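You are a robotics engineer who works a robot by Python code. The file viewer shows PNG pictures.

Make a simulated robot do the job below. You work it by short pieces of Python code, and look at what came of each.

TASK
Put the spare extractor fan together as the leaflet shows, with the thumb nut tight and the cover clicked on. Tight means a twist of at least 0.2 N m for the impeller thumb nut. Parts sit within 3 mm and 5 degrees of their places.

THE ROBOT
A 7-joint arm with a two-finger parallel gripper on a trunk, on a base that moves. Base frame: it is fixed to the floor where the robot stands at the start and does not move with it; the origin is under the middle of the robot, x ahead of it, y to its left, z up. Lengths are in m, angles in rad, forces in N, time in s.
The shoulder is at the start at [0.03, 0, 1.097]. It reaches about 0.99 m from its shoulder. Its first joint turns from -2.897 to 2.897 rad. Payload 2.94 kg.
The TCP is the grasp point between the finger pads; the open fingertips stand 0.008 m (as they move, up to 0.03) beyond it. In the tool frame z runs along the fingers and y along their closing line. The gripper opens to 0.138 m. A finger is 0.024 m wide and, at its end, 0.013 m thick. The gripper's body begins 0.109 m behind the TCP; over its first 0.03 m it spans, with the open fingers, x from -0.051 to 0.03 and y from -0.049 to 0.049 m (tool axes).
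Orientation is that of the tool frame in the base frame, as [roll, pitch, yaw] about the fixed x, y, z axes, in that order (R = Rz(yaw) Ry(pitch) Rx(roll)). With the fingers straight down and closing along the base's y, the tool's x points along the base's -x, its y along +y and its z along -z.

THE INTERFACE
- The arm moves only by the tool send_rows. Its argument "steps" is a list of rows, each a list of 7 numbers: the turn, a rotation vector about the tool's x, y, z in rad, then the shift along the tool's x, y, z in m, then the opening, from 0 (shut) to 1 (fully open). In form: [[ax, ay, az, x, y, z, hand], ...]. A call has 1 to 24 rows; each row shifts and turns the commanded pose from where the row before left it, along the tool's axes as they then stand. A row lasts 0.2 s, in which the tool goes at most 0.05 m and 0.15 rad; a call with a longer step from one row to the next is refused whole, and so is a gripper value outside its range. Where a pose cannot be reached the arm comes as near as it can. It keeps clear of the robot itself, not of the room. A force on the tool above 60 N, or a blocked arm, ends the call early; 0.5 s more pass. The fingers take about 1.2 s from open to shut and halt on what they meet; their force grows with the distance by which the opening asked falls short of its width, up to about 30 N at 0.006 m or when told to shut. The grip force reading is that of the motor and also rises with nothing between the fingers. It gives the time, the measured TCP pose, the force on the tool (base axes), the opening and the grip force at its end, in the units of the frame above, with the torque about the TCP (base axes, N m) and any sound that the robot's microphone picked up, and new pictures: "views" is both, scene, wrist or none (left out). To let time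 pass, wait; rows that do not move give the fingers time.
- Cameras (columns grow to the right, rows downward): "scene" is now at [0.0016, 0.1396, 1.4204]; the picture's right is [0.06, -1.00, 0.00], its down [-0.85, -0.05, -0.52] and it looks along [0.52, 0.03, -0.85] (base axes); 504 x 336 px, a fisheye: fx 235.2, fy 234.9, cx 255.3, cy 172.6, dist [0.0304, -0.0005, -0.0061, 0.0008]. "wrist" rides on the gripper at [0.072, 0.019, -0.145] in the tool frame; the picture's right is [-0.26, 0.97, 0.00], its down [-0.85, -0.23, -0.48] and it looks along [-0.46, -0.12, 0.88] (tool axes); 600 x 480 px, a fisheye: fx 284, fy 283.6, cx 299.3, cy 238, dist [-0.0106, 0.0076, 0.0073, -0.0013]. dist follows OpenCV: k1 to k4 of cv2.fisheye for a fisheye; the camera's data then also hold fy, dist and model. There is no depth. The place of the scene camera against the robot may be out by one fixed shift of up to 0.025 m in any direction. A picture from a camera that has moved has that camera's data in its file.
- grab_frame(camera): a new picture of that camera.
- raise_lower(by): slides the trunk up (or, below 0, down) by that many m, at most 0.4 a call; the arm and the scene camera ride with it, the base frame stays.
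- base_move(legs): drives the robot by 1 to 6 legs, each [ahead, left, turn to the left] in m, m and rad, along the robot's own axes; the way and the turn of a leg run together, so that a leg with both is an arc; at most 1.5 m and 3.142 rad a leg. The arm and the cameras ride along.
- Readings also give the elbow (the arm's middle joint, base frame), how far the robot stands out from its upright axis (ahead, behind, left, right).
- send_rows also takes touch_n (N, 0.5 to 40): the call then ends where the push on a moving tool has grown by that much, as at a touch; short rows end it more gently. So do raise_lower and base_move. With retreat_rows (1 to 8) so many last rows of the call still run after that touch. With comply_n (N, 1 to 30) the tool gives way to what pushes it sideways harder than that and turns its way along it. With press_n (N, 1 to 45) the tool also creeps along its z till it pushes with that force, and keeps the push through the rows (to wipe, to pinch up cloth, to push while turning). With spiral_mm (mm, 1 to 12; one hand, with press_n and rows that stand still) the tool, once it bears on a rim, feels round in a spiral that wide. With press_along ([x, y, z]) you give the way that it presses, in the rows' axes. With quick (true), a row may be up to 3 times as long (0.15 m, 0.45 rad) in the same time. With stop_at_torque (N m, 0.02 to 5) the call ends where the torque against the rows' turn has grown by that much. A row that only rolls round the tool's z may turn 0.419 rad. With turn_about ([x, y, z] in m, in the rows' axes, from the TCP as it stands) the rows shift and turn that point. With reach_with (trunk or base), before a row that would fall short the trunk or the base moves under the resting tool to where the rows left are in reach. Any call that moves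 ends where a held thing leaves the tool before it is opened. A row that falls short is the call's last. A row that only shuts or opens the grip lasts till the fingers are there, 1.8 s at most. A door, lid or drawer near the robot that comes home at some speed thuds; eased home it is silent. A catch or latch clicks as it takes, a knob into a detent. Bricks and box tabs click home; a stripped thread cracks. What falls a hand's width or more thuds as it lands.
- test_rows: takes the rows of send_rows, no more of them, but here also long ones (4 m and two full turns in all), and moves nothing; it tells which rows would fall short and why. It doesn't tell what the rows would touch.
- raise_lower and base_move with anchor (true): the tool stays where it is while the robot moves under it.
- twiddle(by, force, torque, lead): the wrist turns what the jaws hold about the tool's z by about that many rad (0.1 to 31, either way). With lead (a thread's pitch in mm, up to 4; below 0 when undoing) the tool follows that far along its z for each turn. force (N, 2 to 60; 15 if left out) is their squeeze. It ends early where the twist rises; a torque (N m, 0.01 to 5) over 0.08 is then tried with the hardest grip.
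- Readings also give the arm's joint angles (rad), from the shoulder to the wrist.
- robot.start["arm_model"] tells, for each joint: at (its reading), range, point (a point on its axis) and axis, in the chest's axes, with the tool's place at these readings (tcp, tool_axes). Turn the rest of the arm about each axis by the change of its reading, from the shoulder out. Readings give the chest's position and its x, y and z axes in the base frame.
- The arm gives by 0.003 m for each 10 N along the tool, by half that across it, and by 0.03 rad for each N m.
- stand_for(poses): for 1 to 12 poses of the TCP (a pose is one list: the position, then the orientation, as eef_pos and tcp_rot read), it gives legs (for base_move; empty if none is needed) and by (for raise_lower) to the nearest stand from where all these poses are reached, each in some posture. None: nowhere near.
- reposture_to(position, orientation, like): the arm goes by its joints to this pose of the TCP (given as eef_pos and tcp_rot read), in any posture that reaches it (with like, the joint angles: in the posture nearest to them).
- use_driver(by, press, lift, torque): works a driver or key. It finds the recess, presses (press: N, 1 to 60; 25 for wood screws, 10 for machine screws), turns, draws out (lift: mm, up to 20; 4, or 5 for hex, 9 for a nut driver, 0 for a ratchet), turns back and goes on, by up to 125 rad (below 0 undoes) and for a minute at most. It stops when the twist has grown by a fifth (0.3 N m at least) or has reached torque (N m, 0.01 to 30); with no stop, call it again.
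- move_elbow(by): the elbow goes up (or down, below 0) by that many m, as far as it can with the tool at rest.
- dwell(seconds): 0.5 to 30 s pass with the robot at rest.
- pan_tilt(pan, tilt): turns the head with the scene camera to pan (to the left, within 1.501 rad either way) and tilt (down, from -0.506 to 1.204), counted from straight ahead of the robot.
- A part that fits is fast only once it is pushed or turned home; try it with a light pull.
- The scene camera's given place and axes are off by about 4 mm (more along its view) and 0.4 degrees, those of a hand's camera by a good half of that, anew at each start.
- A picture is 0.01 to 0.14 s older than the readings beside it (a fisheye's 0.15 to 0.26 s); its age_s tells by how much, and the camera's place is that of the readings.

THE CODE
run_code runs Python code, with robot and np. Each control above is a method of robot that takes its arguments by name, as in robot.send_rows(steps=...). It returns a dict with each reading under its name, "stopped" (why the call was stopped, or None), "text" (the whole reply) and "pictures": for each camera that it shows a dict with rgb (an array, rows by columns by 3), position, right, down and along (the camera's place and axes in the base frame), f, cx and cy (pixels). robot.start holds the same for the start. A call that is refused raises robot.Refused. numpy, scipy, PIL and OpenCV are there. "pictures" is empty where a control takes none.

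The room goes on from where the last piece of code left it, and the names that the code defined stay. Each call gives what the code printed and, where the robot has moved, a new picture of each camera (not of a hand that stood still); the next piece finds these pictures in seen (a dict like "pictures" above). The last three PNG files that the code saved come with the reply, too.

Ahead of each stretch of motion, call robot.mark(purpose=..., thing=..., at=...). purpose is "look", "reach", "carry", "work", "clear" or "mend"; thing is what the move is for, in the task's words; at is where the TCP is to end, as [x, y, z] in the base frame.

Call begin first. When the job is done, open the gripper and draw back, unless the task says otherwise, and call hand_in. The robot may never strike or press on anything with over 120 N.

Request:
begin()

```text
The code runs in /workdir/runs/start0.
clock: 0.0
eef_pos: [0.2464, -0.2428, 1.0677]
tcp_rot: [3.141, 0.001, -3.141]
wrist_force: [0.1, 0.0, -0.5]
moment: [0.03, -0.01, 0.0]
gripper_width: 0.1382
grip_force: 0.1
joint angles: [-0.035, -0.169, -0.794, 2.126, -0.133, 1.138, -0.696]
elbow: [-0.0053, -0.0269, 1.4551]
trunk travel left (down, up): [-0.317, 0.137]
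robot x, y, heading: [-0.0017, -0.0007, -0.002]
stands out: [0.297, 0.283, 0.283, 0.335]
chest position: [0.001, -0.0004, 1.0972]
chest axes: [[1.0, 0.0, 0.0], [0.0, 1.0, 0.0], [0.0, 0.0, 1.0]]
head pan, tilt: [0.056, 1.025]
at 0 s; pictures: scene, wrist
```

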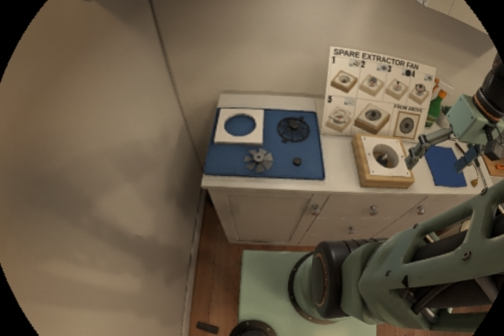

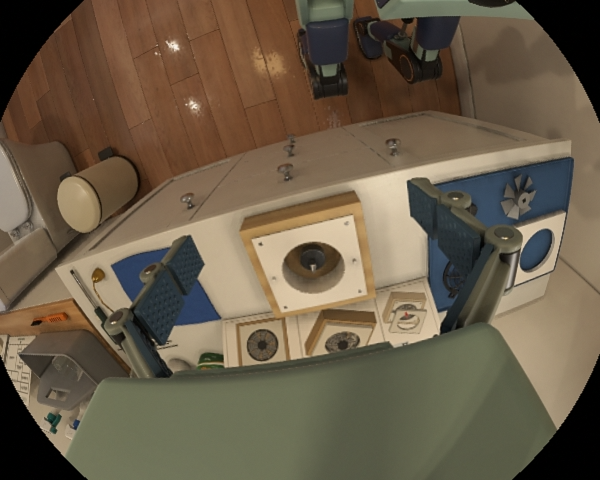

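```python
from PIL import Image
import cv2, os
print(os.getcwd())
print(robot.start.keys())
for k,v in robot.start.items():
    if k not in('pictures','text'): print(k,v)
for n,p in robot.start['pictures'].items():
    print(n,{k:v for k,v in p.items() if k!='rgb'})
s=robot.start['pictures']['scene']['rgb']
Image.fromarray(s[35:150,315:445]).resize((1300,1150),Image.BICUBIC).save('leaf.png')
Image.fromarray(s[95:200,195:425]).resize((1610,735),Image.BICUBIC).save('mat.png')
```

```text
/workdir/runs/start0
dict_keys(['stopped', 'text', 'clock', 'eef_pos', 'tcp_rot', 'wrist_force', 'moment', 'gripper_width', 'grip_force', 'joint angles', 'elbow', 'trunk travel left (down, up)', 'robot x, y, heading', 'stands out', 'chest position', 'chest axes', 'head pan, tilt', 'pictures', 'arm_model'])
stopped None
clock 0.0
eef_pos [0.2464, -0.2428, 1.0677]
tcp_rot [3.141, 0.001, -3.141]
wrist_force [0.1, 0.0, -0.5]
moment [0.03, -0.01, 0.0]
gripper_width 0.1382
grip_force 0.1
joint angles [-0.035, -0.169, -0.794, 2.126, -0.133, 1.138, -0.696]
elbow [-0.0053, -0.0269, 1.4551]
trunk travel left (down, up) [-0.317, 0.137]
robot x, y, heading [-0.0017, -0.0007, -0.002]
stands out [0.297, 0.283, 0.283, 0.335]
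chest position [0.001, -0.0004, 1.0972]
chest axes [[1.0, 0.0, 0.0], [0.0, 1.0, 0.0], [0.0, 0.0, 1.0]]
head pan, tilt [0.056, 1.025]
arm_model {'at': [-0.0356, -0.16895, -0.7943, 2.12546, -0.13247, 1.1383, -0.69586], 'range': [[-2.86234, 2.86234], [-1.46608, 2.05949], [-2.56563, 2.56563], [0.03491, 2.56563], [-2.86234, 2.86234], [-2.00713, 2.00713], [-3.00197, 3.00197]], 'point': [[0.03, 0.0, -0.14], [0.03, 0.0, 0.0], [0.0119, -0.0007, 0.1065], [-0.006, -0.0257, 0.3589], [0.0801, -0.1035, 0.3428], [0.2459, -0.242, 0.243], [0.2459, -0.242, 0.173]], 'axis': [[0.0, 0.0, -1.0], [-0.0356, 0.9994, 0.0], [-0.168, -0.006, 0.9858], [0.6779, 0.7253, 0.1199], [0.6969, -0.582, -0.419], [0.641, 0.7675, 0.0001], [0.0001, 0.0, -1.0]], 'slides': [False, False, False, False, False, False, False], 'tcp': [0.246, -0.242, -0.029], 'tool_axes': [[-1.0, 0.0, -0.0001], [0.0, 1.0, 0.0], [0.0001, 0.0, -1.0]]}
scene {'position': array([0.0016, 0.1396, 1.4204]), 'right': array([ 0.0566, -0.9984,  0.    ]), 'down': array([-0.8534, -0.0484, -0.519 ]), 'along': array([ 0.5182,  0.0294, -0.8548]), 'f': 235.2, 'cx': 255.3, 'cy': 172.6, 'fy': 234.9, 'dist': array([ 0.0304, -0.0005, -0.0061,  0.0008]), 'model': 'fisheye', 'age_s': 0.239}
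wrist {'position': array([ 0.1741, -0.2229,  1.2123]), 'right': array([2.625e-01, 9.650e-01, 4.000e-04]), 'down': array([ 0.8489, -0.2311,  0.4754]), 'along': array([ 0.4588, -0.1245, -0.8797]), 'f': 284.0, 'cx': 299.3, 'cy': 238.0, 'fy': 283.6, 'dist': array([-0.0106,  0.0076,  0.0073, -0.0013]), 'model': 'fisheye', 'age_s': 0.153}
at 0 s; pictures: leaf.png, mat.png
```

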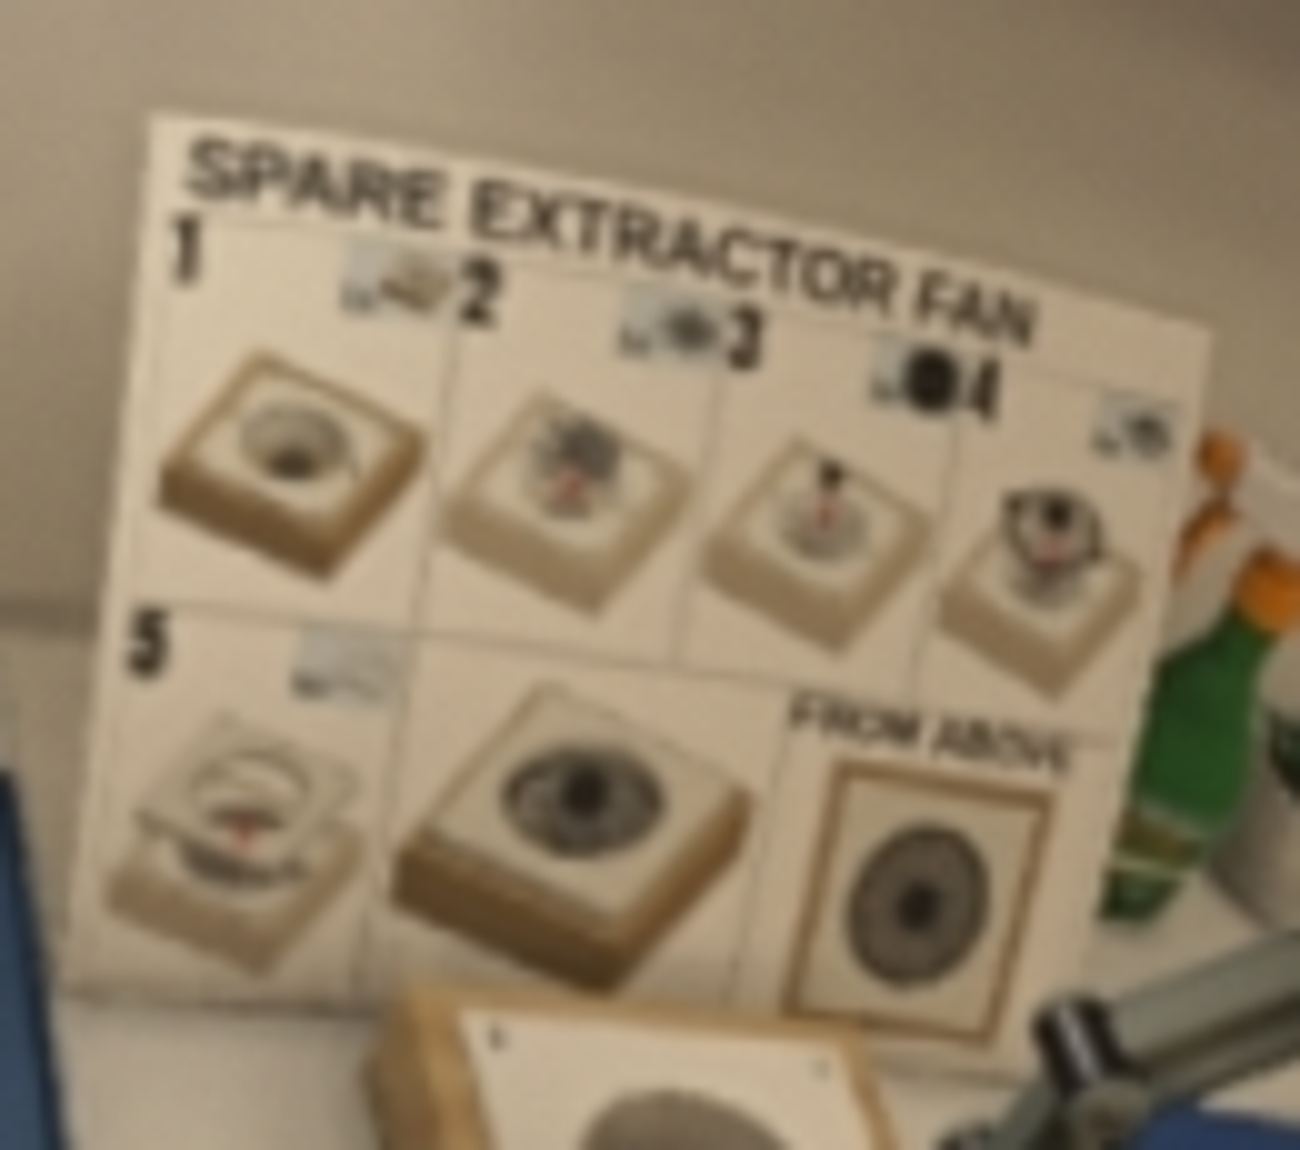

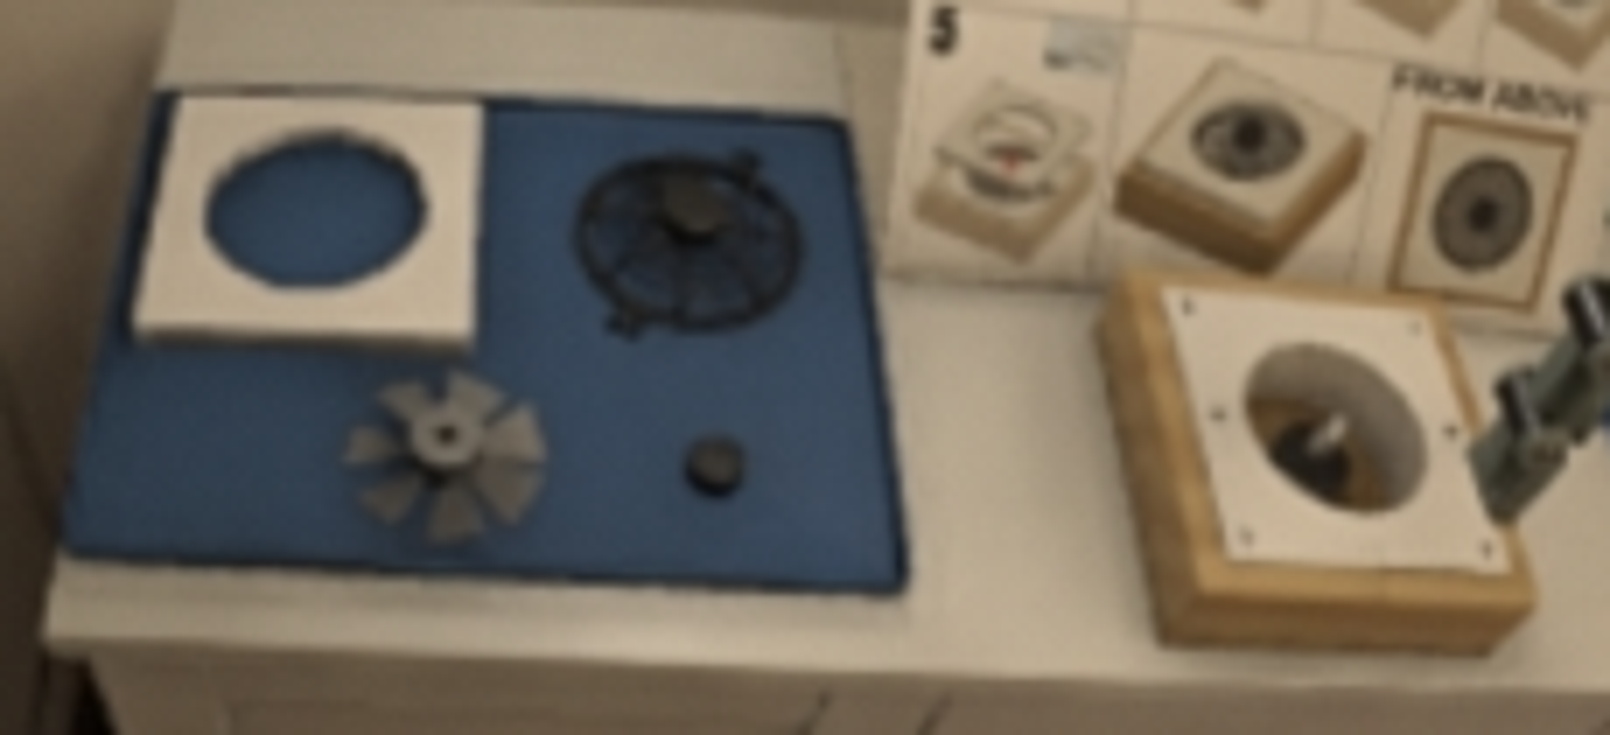

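```python
from scipy.spatial.transform import Rotation as Rot
def grab(cam,n=6):
    ims=[];p=None
    for i in range(n):
        r=robot.grab_frame(camera=cam)
        p=r['pictures'][cam] if 'pictures' in r else r
        ims.append(p['rgb'].astype(float))
    p=dict(p); p['rgb']=np.clip(np.mean(ims,0),0,255).astype(np.uint8); p['frgb']=np.mean(ims,0)
    return p
def camR(p):
    R=np.stack([p['right'],p['down'],p['along']],1)
    u,s_,vt=np.linalg.svd(R); return u@vt
def ray(p,uv):
    uv=np.atleast_2d(np.array(uv,float))
    x=(uv[:,0]-p['cx'])/p['f']; y=(uv[:,1]-p['cy'])/p['fy']
    td=np.hypot(x,y); k=p['dist']; t=td.copy()
    for i in range(20):
        t=td/(1+k[0]*t**2+k[1]*t**4+k[2]*t**6+k[3]*t**8)
    sc=np.sin(t)/np.maximum(td,1e-12)
    d=np.stack([x*sc,y*sc,np.cos(t)],1)
    return d@camR(p).T
def proj(p,X):
    X=np.atleast_2d(np.array(X,float)); d=(X-p['position'])@camR(p)
    r=np.hypot(d[:,0],d[:,1]); t=np.arctan2(r,d[:,2]); k=p['dist']
    td=t*(1+k[0]*t**2+k[1]*t**4+k[2]*t**6+k[3]*t**8)
    sc=td/np.maximum(r,1e-12)
    return np.stack([p['cx']+p['f']*d[:,0]*sc,p['cy']+p['fy']*d[:,1]*sc],1)
def onz(p,uv,z):
    d=ray(p,uv); t=(z-p['position'][2])/d[:,2]
    return p['position']+d*t[:,None]
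def tri(obs):
    A=np.zeros((3,3));b=np.zeros(3)
    for p,uv in obs:
        d=ray(p,uv)[0]; M=np.eye(3)-np.outer(d,d); A+=M; b+=M@p['position']
    X=np.linalg.solve(A,b)
    return X,[np.round(proj(p,X)[0]-np.array(uv),2) for p,uv in obs]
def crop(p,x0,y0,x1,y1,s,name,gamma=1.0,grid=10,pts=None):
    im=p['frgb'] if 'frgb' in p else p['rgb'].astype(float)
    c=im[y0:y1,x0:x1]
    c=255*(np.clip(c,0,255)/255)**gamma
    c=cv2.resize(c.astype(np.float32),None,fx=s,fy=s,interpolation=cv2.INTER_CUBIC)
    c=np.ascontiguousarray(np.clip(c,0,255).astype(np.uint8))
    if grid:
        for x in range((x0//grid+1)*grid,x1,grid):
            X=int((x-x0+0.5)*s); cv2.line(c,(X,0),(X,8),(255,255,0),1); cv2.putText(c,str(x),(X-12,22),0,0.4,(255,255,0),1)
        for y in range((y0//grid+1)*grid,y1,grid):
            Y=int((y-y0+0.5)*s); cv2.line(c,(0,Y),(8,Y),(255,255,0),1); cv2.putText(c,str(y),(10,Y+4),0,0.4,(255,255,0),1)
    if pts is not None:
        for u,v in pts:
            cv2.circle(c,(int(round((u-x0+0.5)*s)),int(round((v-y0+0.5)*s))),1,(255,0,0),-1)
    Image.fromarray(c).save(name)
S0=grab('scene',10); W0=grab('wrist',10)
crop(S0,318,42,444,146,10,'leaf.png')
crop(W0,215,180,455,380,6,'w0.png')
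crop(W0,420,140,590,320,7,'w1.png',0.7)
```

```text
at 0 s; pictures: leaf.png, w0.png, w1.png
```

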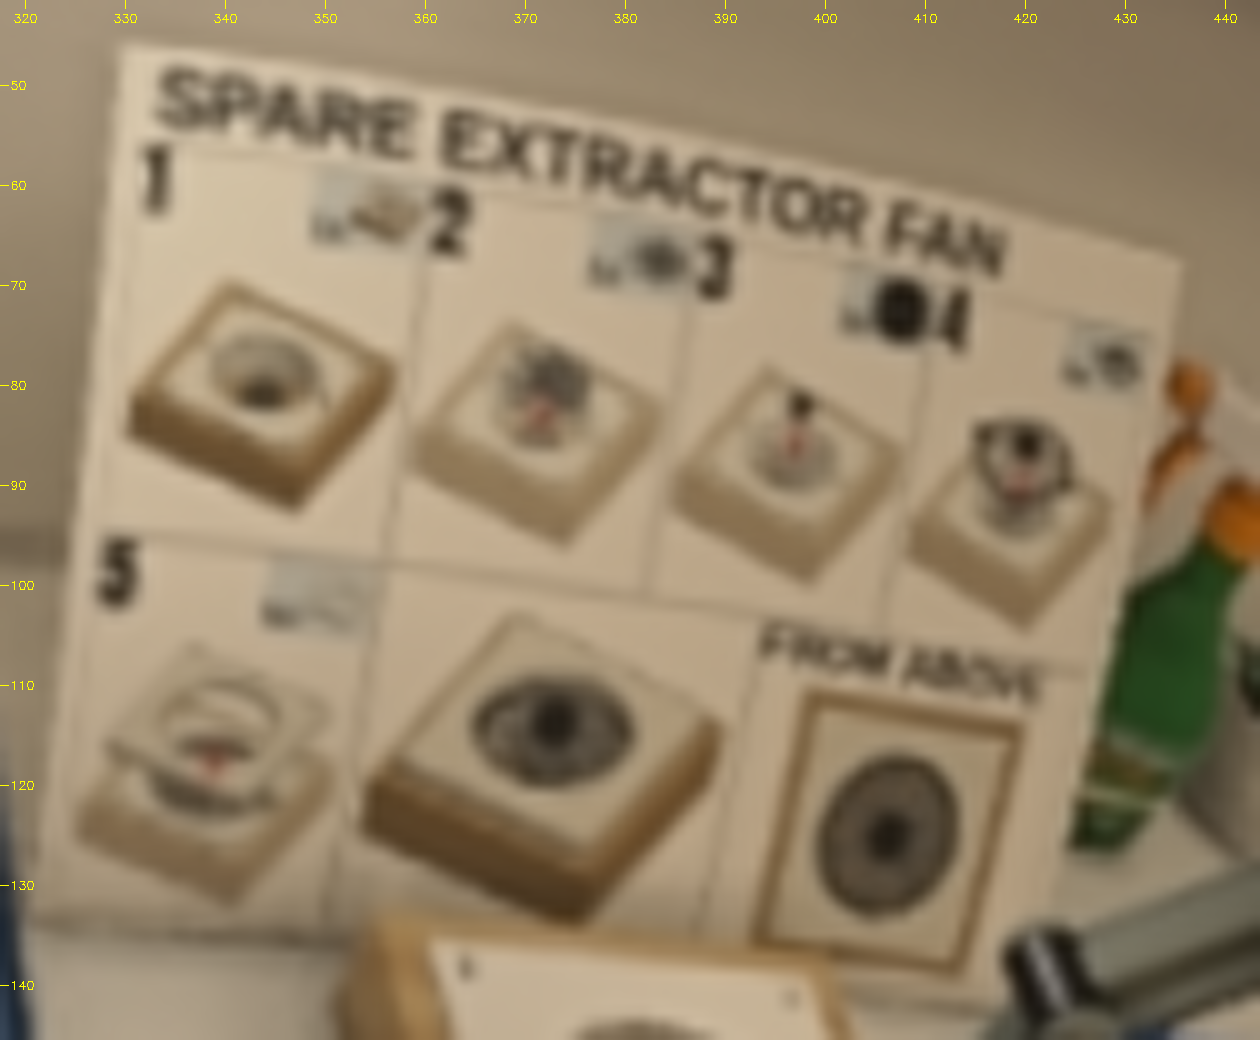

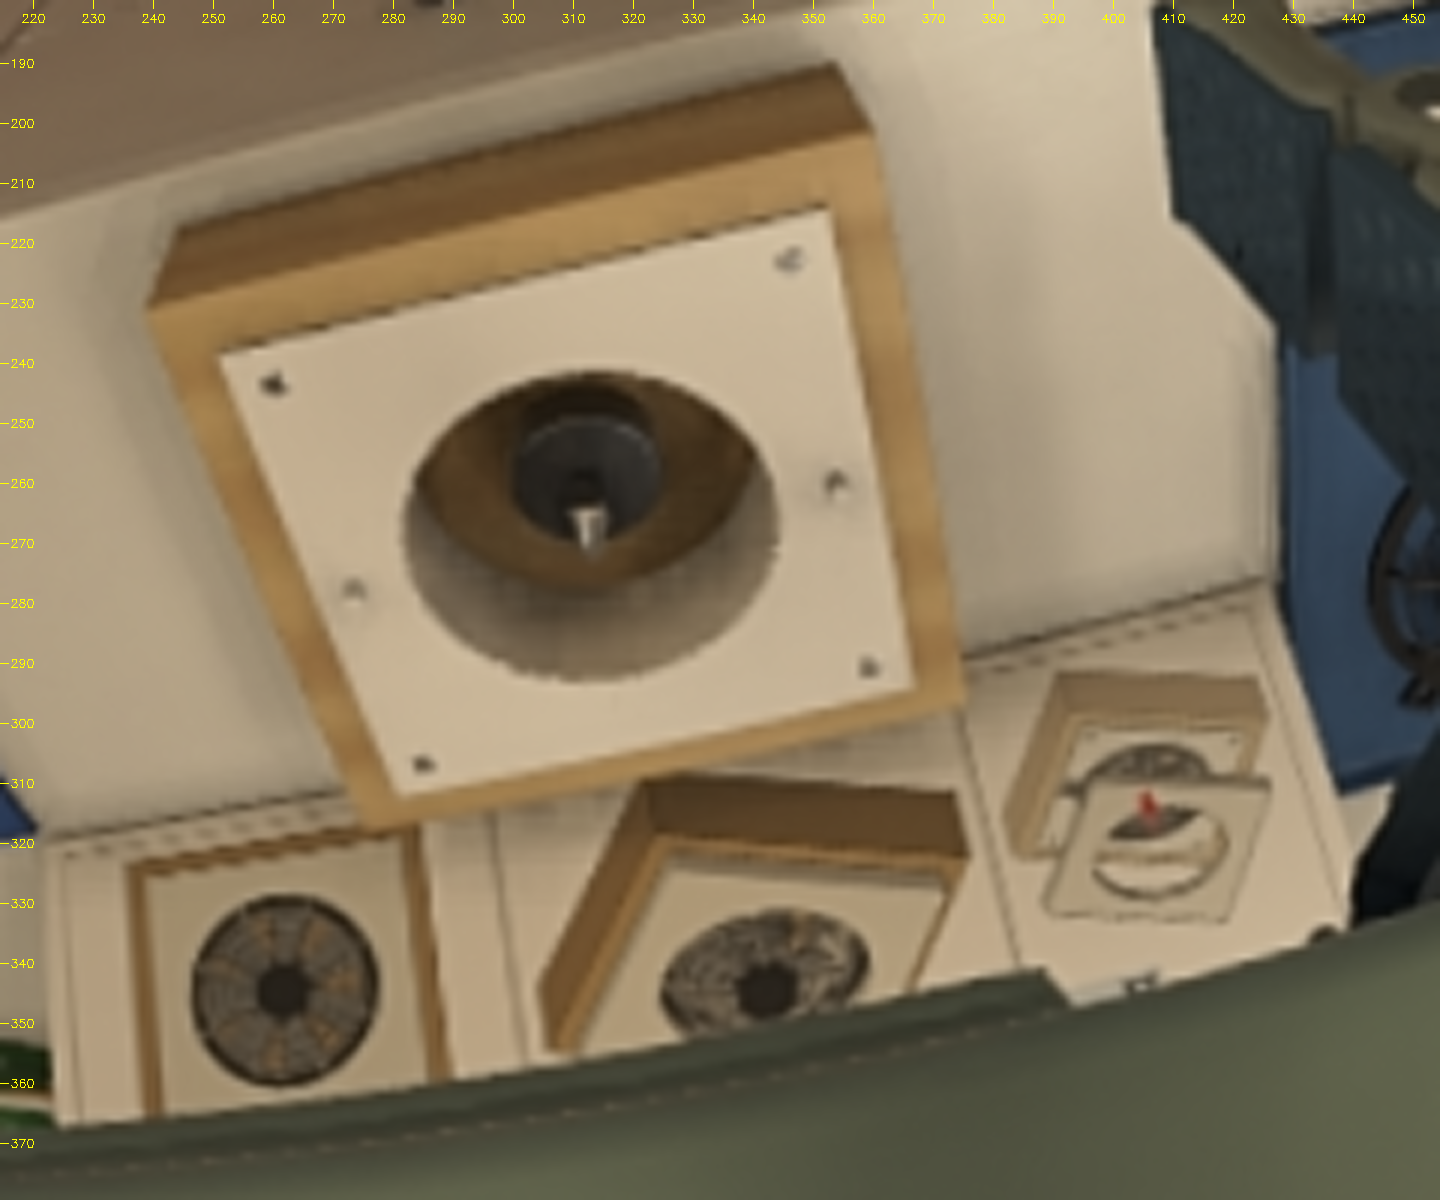

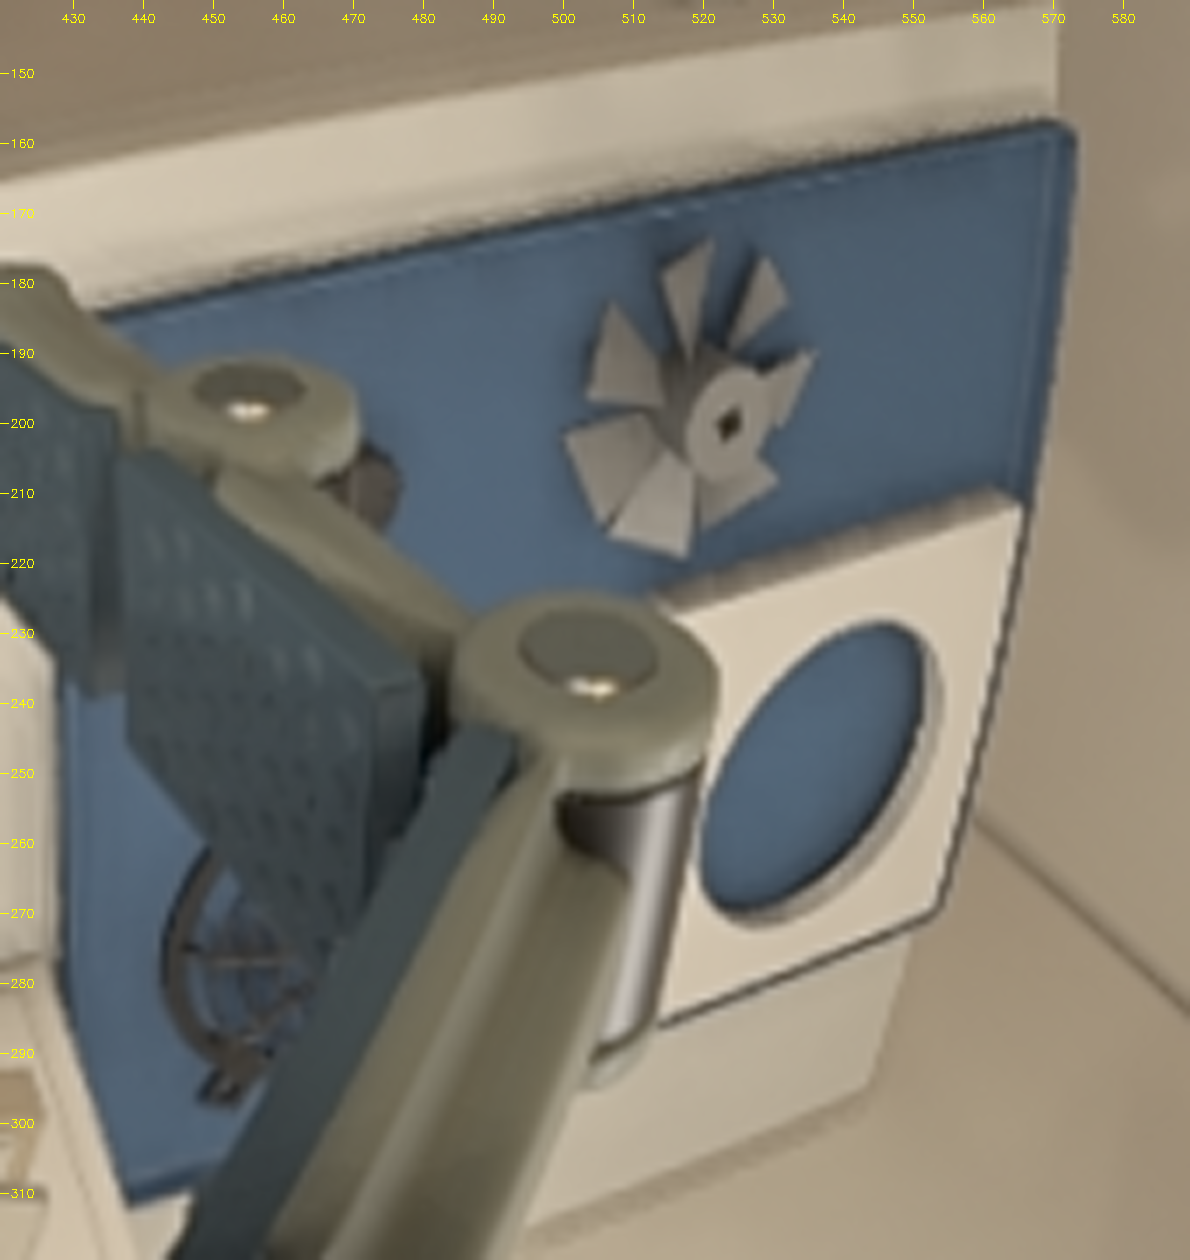

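```python
crop(S0,345,125,425,195,16,'a.png',0.8,grid=5)
crop(S0,200,100,330,185,11,'b.png',0.55,grid=5)
crop(W0,295,240,335,285,24,'c.png',0.6,grid=5)
```

```text
at 0 s; pictures: a.png, b.png, c.png
```

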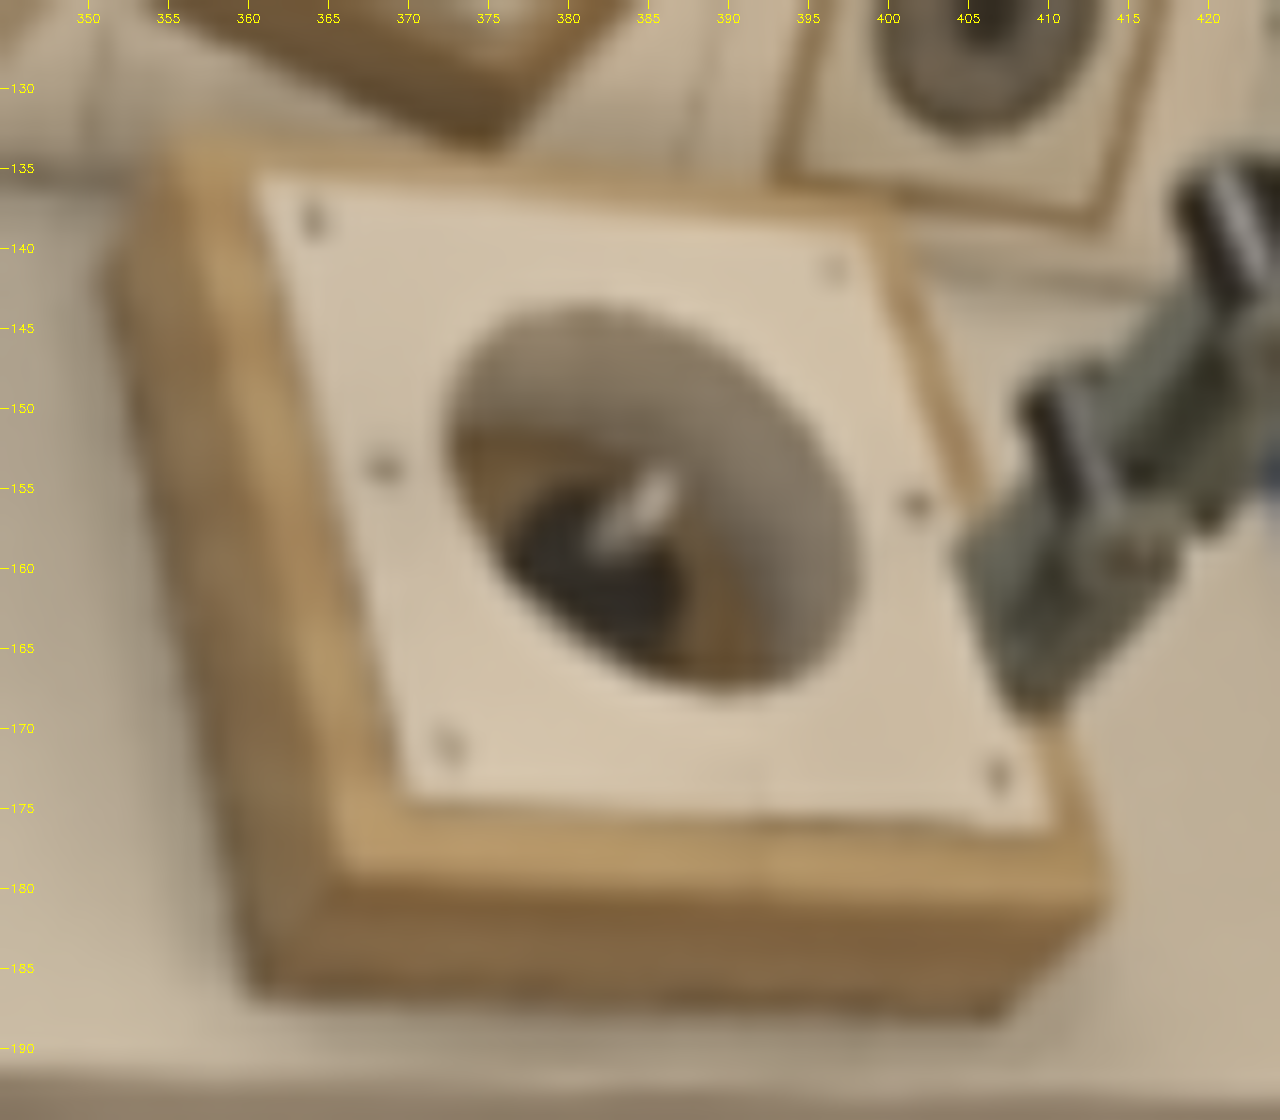

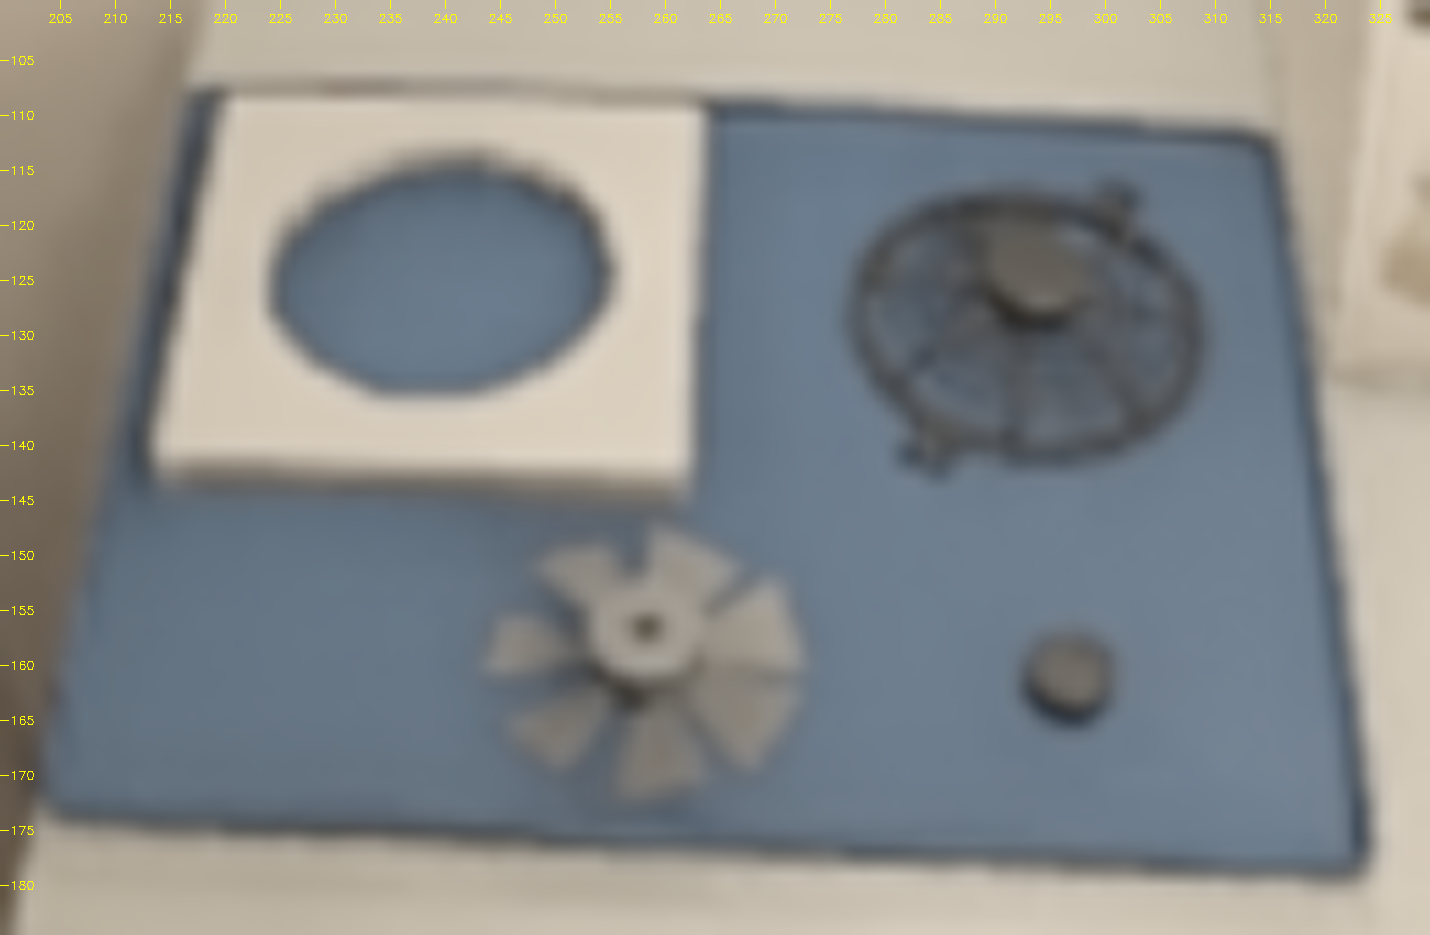

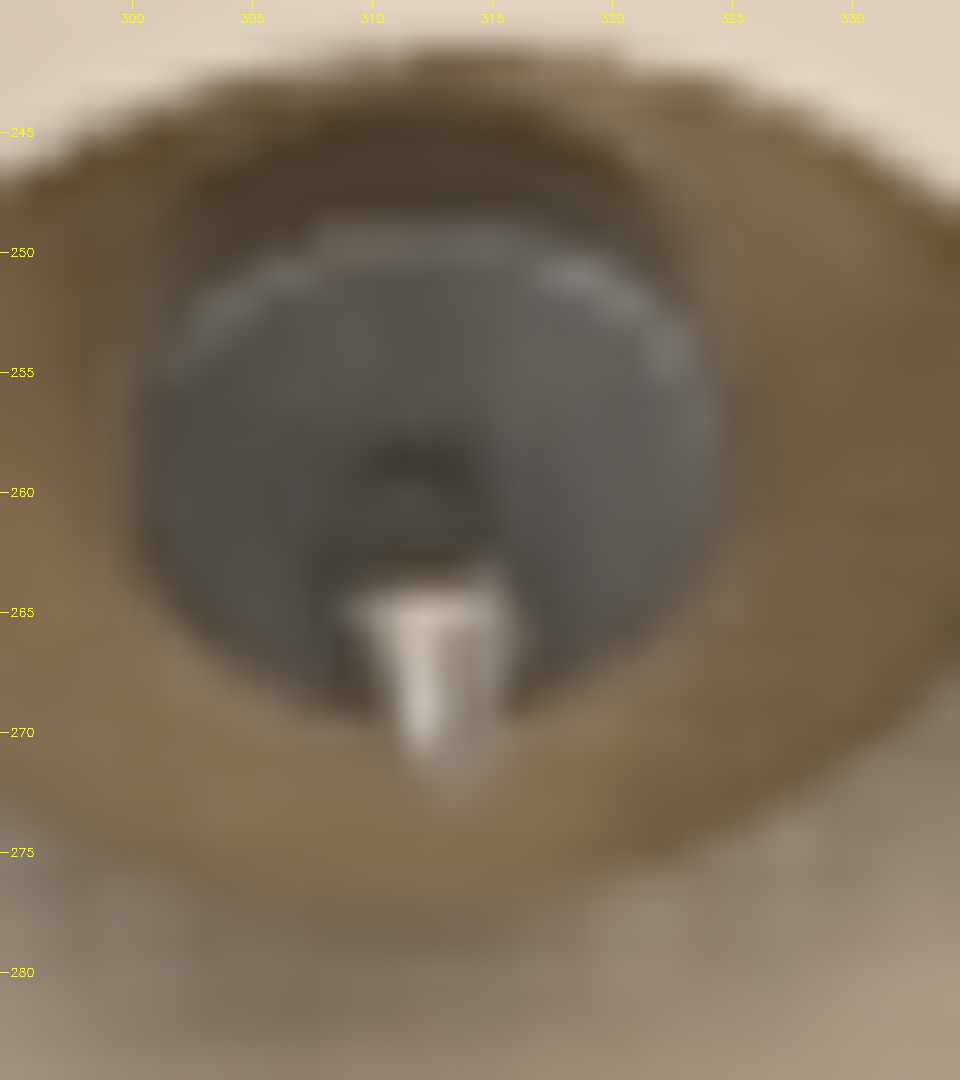

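```python
C={'pl_nl':((370,174.5),(352.5,213.7)),'pl_nr':((410.5,176.5),(250.8,238.7)),'pl_fl':((360.3,135.5),(367,294.2)),'pl_fr':((398.5,139),(281,312.3)),
's_nl':((372.6,171.2),(346,222.8)),'s_nr':((406.9,173),(260,243.5)),'s_fl':((364.1,138.2),(359.3,290.7)),'s_fr':((396.7,141.2),(285.2,306.8)),
'pin_l':((368.5,153.8),(353.8,260)),'pin_r':((401.8,156),(273.5,277.5)),'imp':((258.3,156.6),(523.7,200.2)),
'cov_nl':((213.3,141.8),(565.5,212.3)),'cov_fl':((219.8,108.5),(553.5,268.8)),'mat_nl':((203.5,174),(573,157.5)),'mat_fr':((315.5,111.3),(438,312)),
'wood_nl_bot':((360,187),(353.8,189.8)),'wood_nr_bot':((407,188.5),(244,217.5)),'wood_nl':((366,179),(360,201.5)),'wood_nr':((414,181),(238.8,231)),'tip':((386,154.5),(313.3,271))}
for k,(a,b) in C.items():
    X,e=tri([(S0,a),(W0,b)]); print(k,np.round(X,4),e)
```

```text
pl_nl [ 0.353  -0.19    0.8491] [array([0.39, 2.23]), array([2.08, 4.37])]
pl_nr [ 0.3508 -0.3406  0.8541] [array([0.58, 2.05]), array([2.39, 4.05])]
pl_fl [ 0.514  -0.1911  0.8411] [array([-0.13,  1.93]), array([0.85, 3.65])]
pl_fr [ 0.5143 -0.3478  0.8418] [array([-0.14,  2.11]), array([0.9, 4.1])]
s_nl [ 0.3653 -0.2019  0.8487] [array([0.38, 2.32]), array([2.1 , 4.55])]
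s_nr [ 0.3636 -0.3307  0.8525] [array([0.55, 2.26]), array([2.45, 4.46])]
s_fl [ 0.5026 -0.2032  0.8411] [array([-0.1 ,  2.09]), array([0.99, 3.99])]
s_fr [ 0.5031 -0.3364  0.8416] [array([-0.1,  2.1]), array([0.97, 4.08])]
pin_l [ 0.4331 -0.2023  0.8464] [array([0.1 , 2.16]), array([1.43, 4.2 ])]
pin_r [ 0.4326 -0.3331  0.8478] [array([0.22, 2.48]), array([1.86, 4.88])]
imp [0.4214 0.1537 0.8143] [array([0.08, 1.87]), array([1.05, 2.9 ])]
cov_nl [0.4832 0.3085 0.8056] [array([-0. ,  1.1]), array([0.51, 1.58])]
cov_fl [0.6432 0.3106 0.8065] [array([-0.1 ,  1.32]), array([0.47, 1.92])]
mat_nl [0.3598 0.3214 0.7985] [array([0.09, 1.26]), array([0.7 , 1.75])]
mat_fr [ 0.6303 -0.0452  0.8245] [array([-0.26,  1.92]), array([0.57, 3.31])]
wood_nl_bot [ 0.3381 -0.1754  0.7958] [array([0.49, 2.06]), array([2.05, 3.78])]
wood_nr_bot [ 0.3351 -0.3546  0.8029] [array([0.72, 1.86]), array([2.43, 3.42])]
wood_nl [ 0.3391 -0.1755  0.8449] [array([0.44, 2.23]), array([2.16, 4.32])]
wood_nr [ 0.3366 -0.3544  0.8498] [array([0.78, 2.21]), array([2.89, 4.29])]
tip [ 0.4347 -0.2684  0.8483] [array([0.11, 2.08]), array([1.42, 4.11])]
at 0 s; pictures: none, as the robot has not moved
```

```python
from scipy.optimize import least_squares
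def shifted(p,s,rv=(0,0,0)):
    q=dict(p); q['position']=p['position']+np.array(s); Rr=Rot.from_rotvec(rv).as_matrix()
    for k in('right','down','along'): q[k]=Rr@p[k]
    return q
def f(x):
    S=shifted(S0,x[:3],x[3:6]); r=[]; P={}
    for k,(a,b) in C.items():
        d1=ray(S,a)[0]; d2=ray(W0,b)[0]; n=np.cross(d1,d2); n/=np.linalg.norm(n)
        r.append((S['position']-W0['position'])@n/0.001); P[k]=tri([(S,a),(W0,b)])[0]
    for g in (['pl_nl','pl_nr','pl_fl','pl_fr'],['s_nl','s_nr','s_fl','s_fr'],['cov_nl','cov_fl'],['wood_nl_bot','wood_nr_bot']):
        z=np.array([P[k][2] for k in g]); r+=list((z-z.mean())/0.002)
    r+=list(x[:3]/0.013)+list(x[3:6]/0.007)
    f.P=P
    return np.array(r)
o=least_squares(f,np.zeros(6)); print(o.x.round(4),o.cost); f(o.x)
for k,v in f.P.items(): print(k,v.round(4))
Sfit=shifted(S0,o.x[:3],o.x[3:6])

def pose(r): return np.array(r['eef_pos'],float),Rot.from_euler('xyz',r['tcp_rot'])
def down(yaw): # fingers down; yaw 0 = as at the start (camera on the robot's side)
    return Rot.from_euler('z',yaw)*Rot.from_matrix(np.diag([-1.,1,-1]))
def yaw_of(R):
    y=R.as_matrix()[:,1]; return np.arctan2(-y[0],y[1])
last=robot.start
cmd=[pose(last)[0],down(0),1.0]
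def show(r):
    p,R=pose(r)
    print('t',r['clock'],'pos',p,'yaw %.1f'%np.degrees(yaw_of(R)),'z',R.as_matrix()[:,2].round(3),'F',r['wrist_force'],'M',r['moment'],'w',r['gripper_width'],'gf',r['grip_force'],'stop',r['stopped'])
def rows_for(P,Rs,H,p0,R0):
    rows=[];p,R=p0,R0
    for q,Q,h in zip(P,Rs,H):
        rows.append([float(v) for v in list((R.inv()*Q).as_rotvec())+list(R.inv().apply(q-p))+[np.clip(h,0,1)]]); p,R=q,Q
    return rows
def plan(p1,R1=None,h=None,via=(),v=0.04,w=0.12,n=None,hspan=(0,1),rspan=(0,1),start=None):
    p0,R0=pose(last) if start is None else start
    h0=cmd[2]; h=h0 if h is None else h; R1=R0 if R1 is None else R1
    ctrl=np.array([p0]+[np.array(q,float) for q in via]+[np.array(p1,float)])
    from scipy.special import comb
    t=np.linspace(0,1,400); m=len(ctrl)-1
    B=sum(comb(m,i)*(t**i*(1-t)**(m-i))[:,None]*ctrl[i] for i in range(m+1))
    L=np.r_[0,np.cumsum(np.linalg.norm(np.diff(B,axis=0),axis=1))]
    rv=(R0.inv()*R1).as_rotvec(); ang=np.linalg.norm(rv)/(rspan[1]-rspan[0])
    if n is None:
        n=int(np.ceil(max(L[-1]/v,ang/w)))+2
    n=min(max(n,2),24)
    wt=np.minimum(1,np.minimum(np.arange(1,n+1),np.arange(n,0,-1))/2.5); u=np.cumsum(wt)/wt.sum()
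    if L[-1]>1e-6: P=[np.array([np.interp(a*L[-1],L,B[:,j]) for j in range(3)]) for a in u]
    else: P=[ctrl[-1]]*n
    sp=lambda a,s:np.clip((a-s[0])/(s[1]-s[0]),0,1)
    Rs=[R0*Rot.from_rotvec(rv*sp(a,rspan)) for a in u]
    H=[h0+(h-h0)*sp(a,hspan) for a in u]
    return rows_for(P,Rs,H,p0,R0)
def run(rows,**kw):
    global last
    r=robot.send_rows(steps=rows,**kw); last=r; cmd[2]=rows[-1][6]; show(r); return r
rows=plan([0.41,0.155,0.93],down(0),0.5,via=[[0.36,-0.05,1.05]])
print(len(rows)); print(robot.test_rows(steps=rows)['text'])
```

```text
[-0.002  -0.006  -0.0059  0.0048  0.007  -0.0091] 10.601768014977367
pl_nl [ 0.3462 -0.1916  0.8481]
pl_nr [ 0.3465 -0.3442  0.8469]
pl_fl [ 0.4996 -0.192   0.8467]
pl_fr [ 0.4975 -0.3439  0.8488]
s_nl [ 0.3582 -0.2034  0.8479]
s_nr [ 0.3584 -0.3335  0.8469]
s_fl [ 0.4888 -0.2039  0.8462]
s_fr [ 0.4875 -0.3332  0.8478]
pin_l [ 0.423  -0.2034  0.8488]
pin_r [ 0.4231 -0.3329  0.8483]
imp [0.4131 0.1471 0.8178]
cov_nl [0.4738 0.2984 0.8104]
cov_fl [0.6287 0.298  0.8129]
mat_nl [0.3535 0.313  0.8022]
mat_fr [ 0.6124 -0.0501  0.8316]
wood_nl_bot [ 0.332  -0.1771  0.7937]
wood_nr_bot [ 0.3322 -0.3602  0.7914]
wood_nl [ 0.3327 -0.1772  0.8435]
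wood_nr [ 0.3337 -0.3598  0.8394]
tip [ 0.4243 -0.2684  0.8504]
14
every row is in reach
at 0 s; pictures: scene, wrist
```

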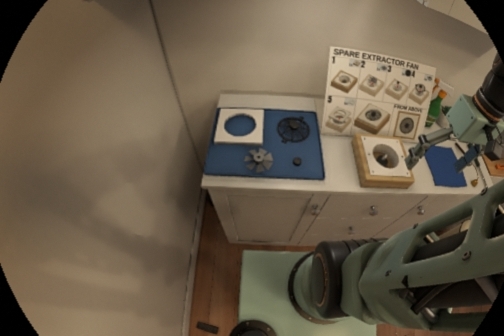

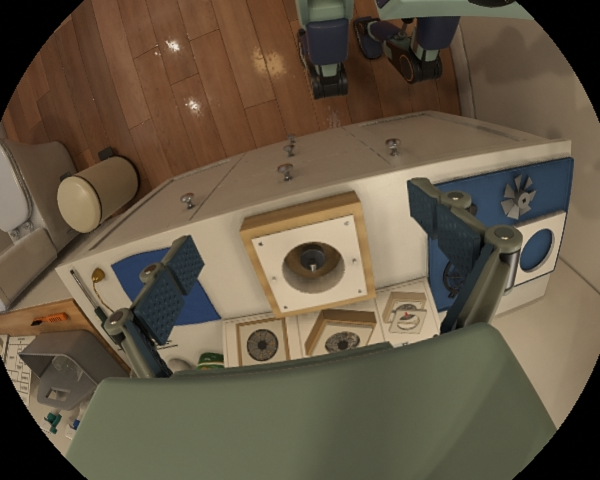

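```python
robot.mark(purpose='reach',thing='impeller',at=[0.413,0.147,0.835])
r=run(plan([0.413,0.147,0.905],down(0),0.5,via=[[0.40,0.11,1.03]]))
print(r['text'])
W1=grab('wrist',8); S1=grab('scene',6)
print({k:v for k,v in W1.items() if 'rgb' not in k})
crop(W1,200,120,420,320,6,'a.png',0.7)
```

```text
t 3.6 pos [0.4098 0.1483 0.9022] yaw -0.0 z [ 0.002 -0.001 -1.   ] F [-0.2, -0.1, 0.2] M [-0.02, -0.02, -0.03] w 0.0683 gf 0.1 stop None
clock: 3.6
eef_pos: [0.4098, 0.1483, 0.9022]
tcp_rot: [-3.141, 0.002, 3.141]
wrist_force: [-0.2, -0.1, 0.2]
moment: [-0.02, -0.02, -0.03]
gripper_width: 0.0683
grip_force: 0.1
joint angles: [-0.464, 0.361, -0.103, 2.089, 0.054, 0.693, 0.328]
elbow: [0.173, 0.0669, 1.4204]
joints allow a turn about the tool's z of: [3.665, -4.363]
trunk travel left (down, up): [-0.317, 0.137]
robot x, y, heading: [-0.0017, -0.0007, -0.002]
stands out: [0.461, 0.283, 0.283, 0.283]
chest position: [0.001, -0.0004, 1.0972]
chest axes: [[1.0, 0.0, 0.0], [0.0, 1.0, 0.0], [0.0, 0.0, 1.0]]
head pan, tilt: [0.056, 1.025]
{'position': array([0.3392, 0.1678, 1.0479]), 'right': array([ 0.2634,  0.9647, -0.0014]), 'down': array([ 0.8482, -0.2309,  0.4767]), 'along': array([ 0.4596, -0.1268, -0.879 ]), 'f': 284.0, 'cx': 299.3, 'cy': 238.0, 'fy': 283.6, 'dist': array([-0.0106,  0.0076,  0.0073, -0.0013]), 'model': 'fisheye', 'age_s': 0.174}
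at 4 s; pictures: scene, wrist, a.png
```

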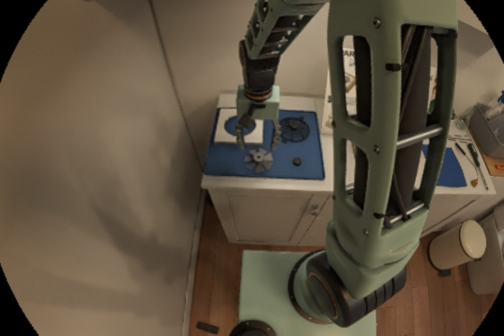

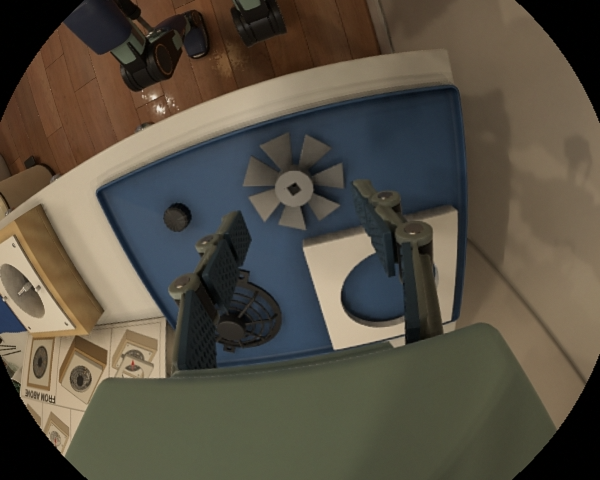

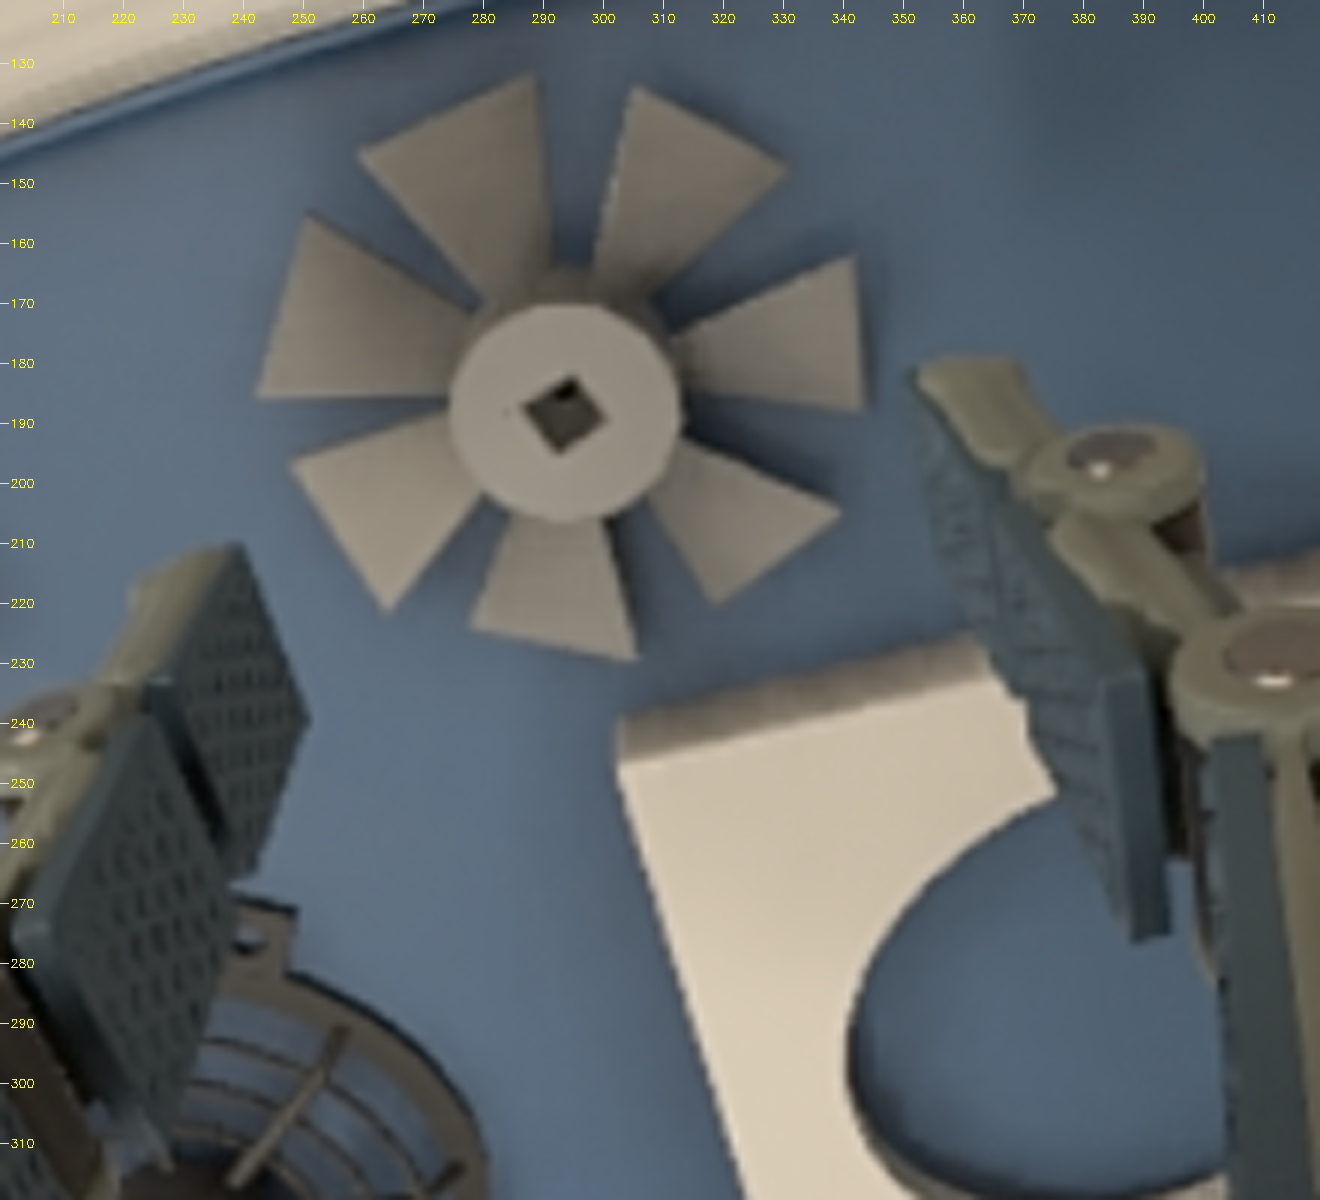

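```python
crop(W1,0,200,110,340,9,'a.png',0.8)
crop(W1,150,190,300,370,7,'b.png',0.55)
q=dict(W1); 
im=W1['frgb'][310:470,10:180][::-1,::-1]
Image.fromarray(np.clip(cv2.resize(im.astype(np.float32),None,fx=8,fy=8,interpolation=cv2.INTER_CUBIC),0,255).astype(np.uint8)).save('c.png')
```

```text
at 4 s; pictures: a.png, b.png, c.png
```

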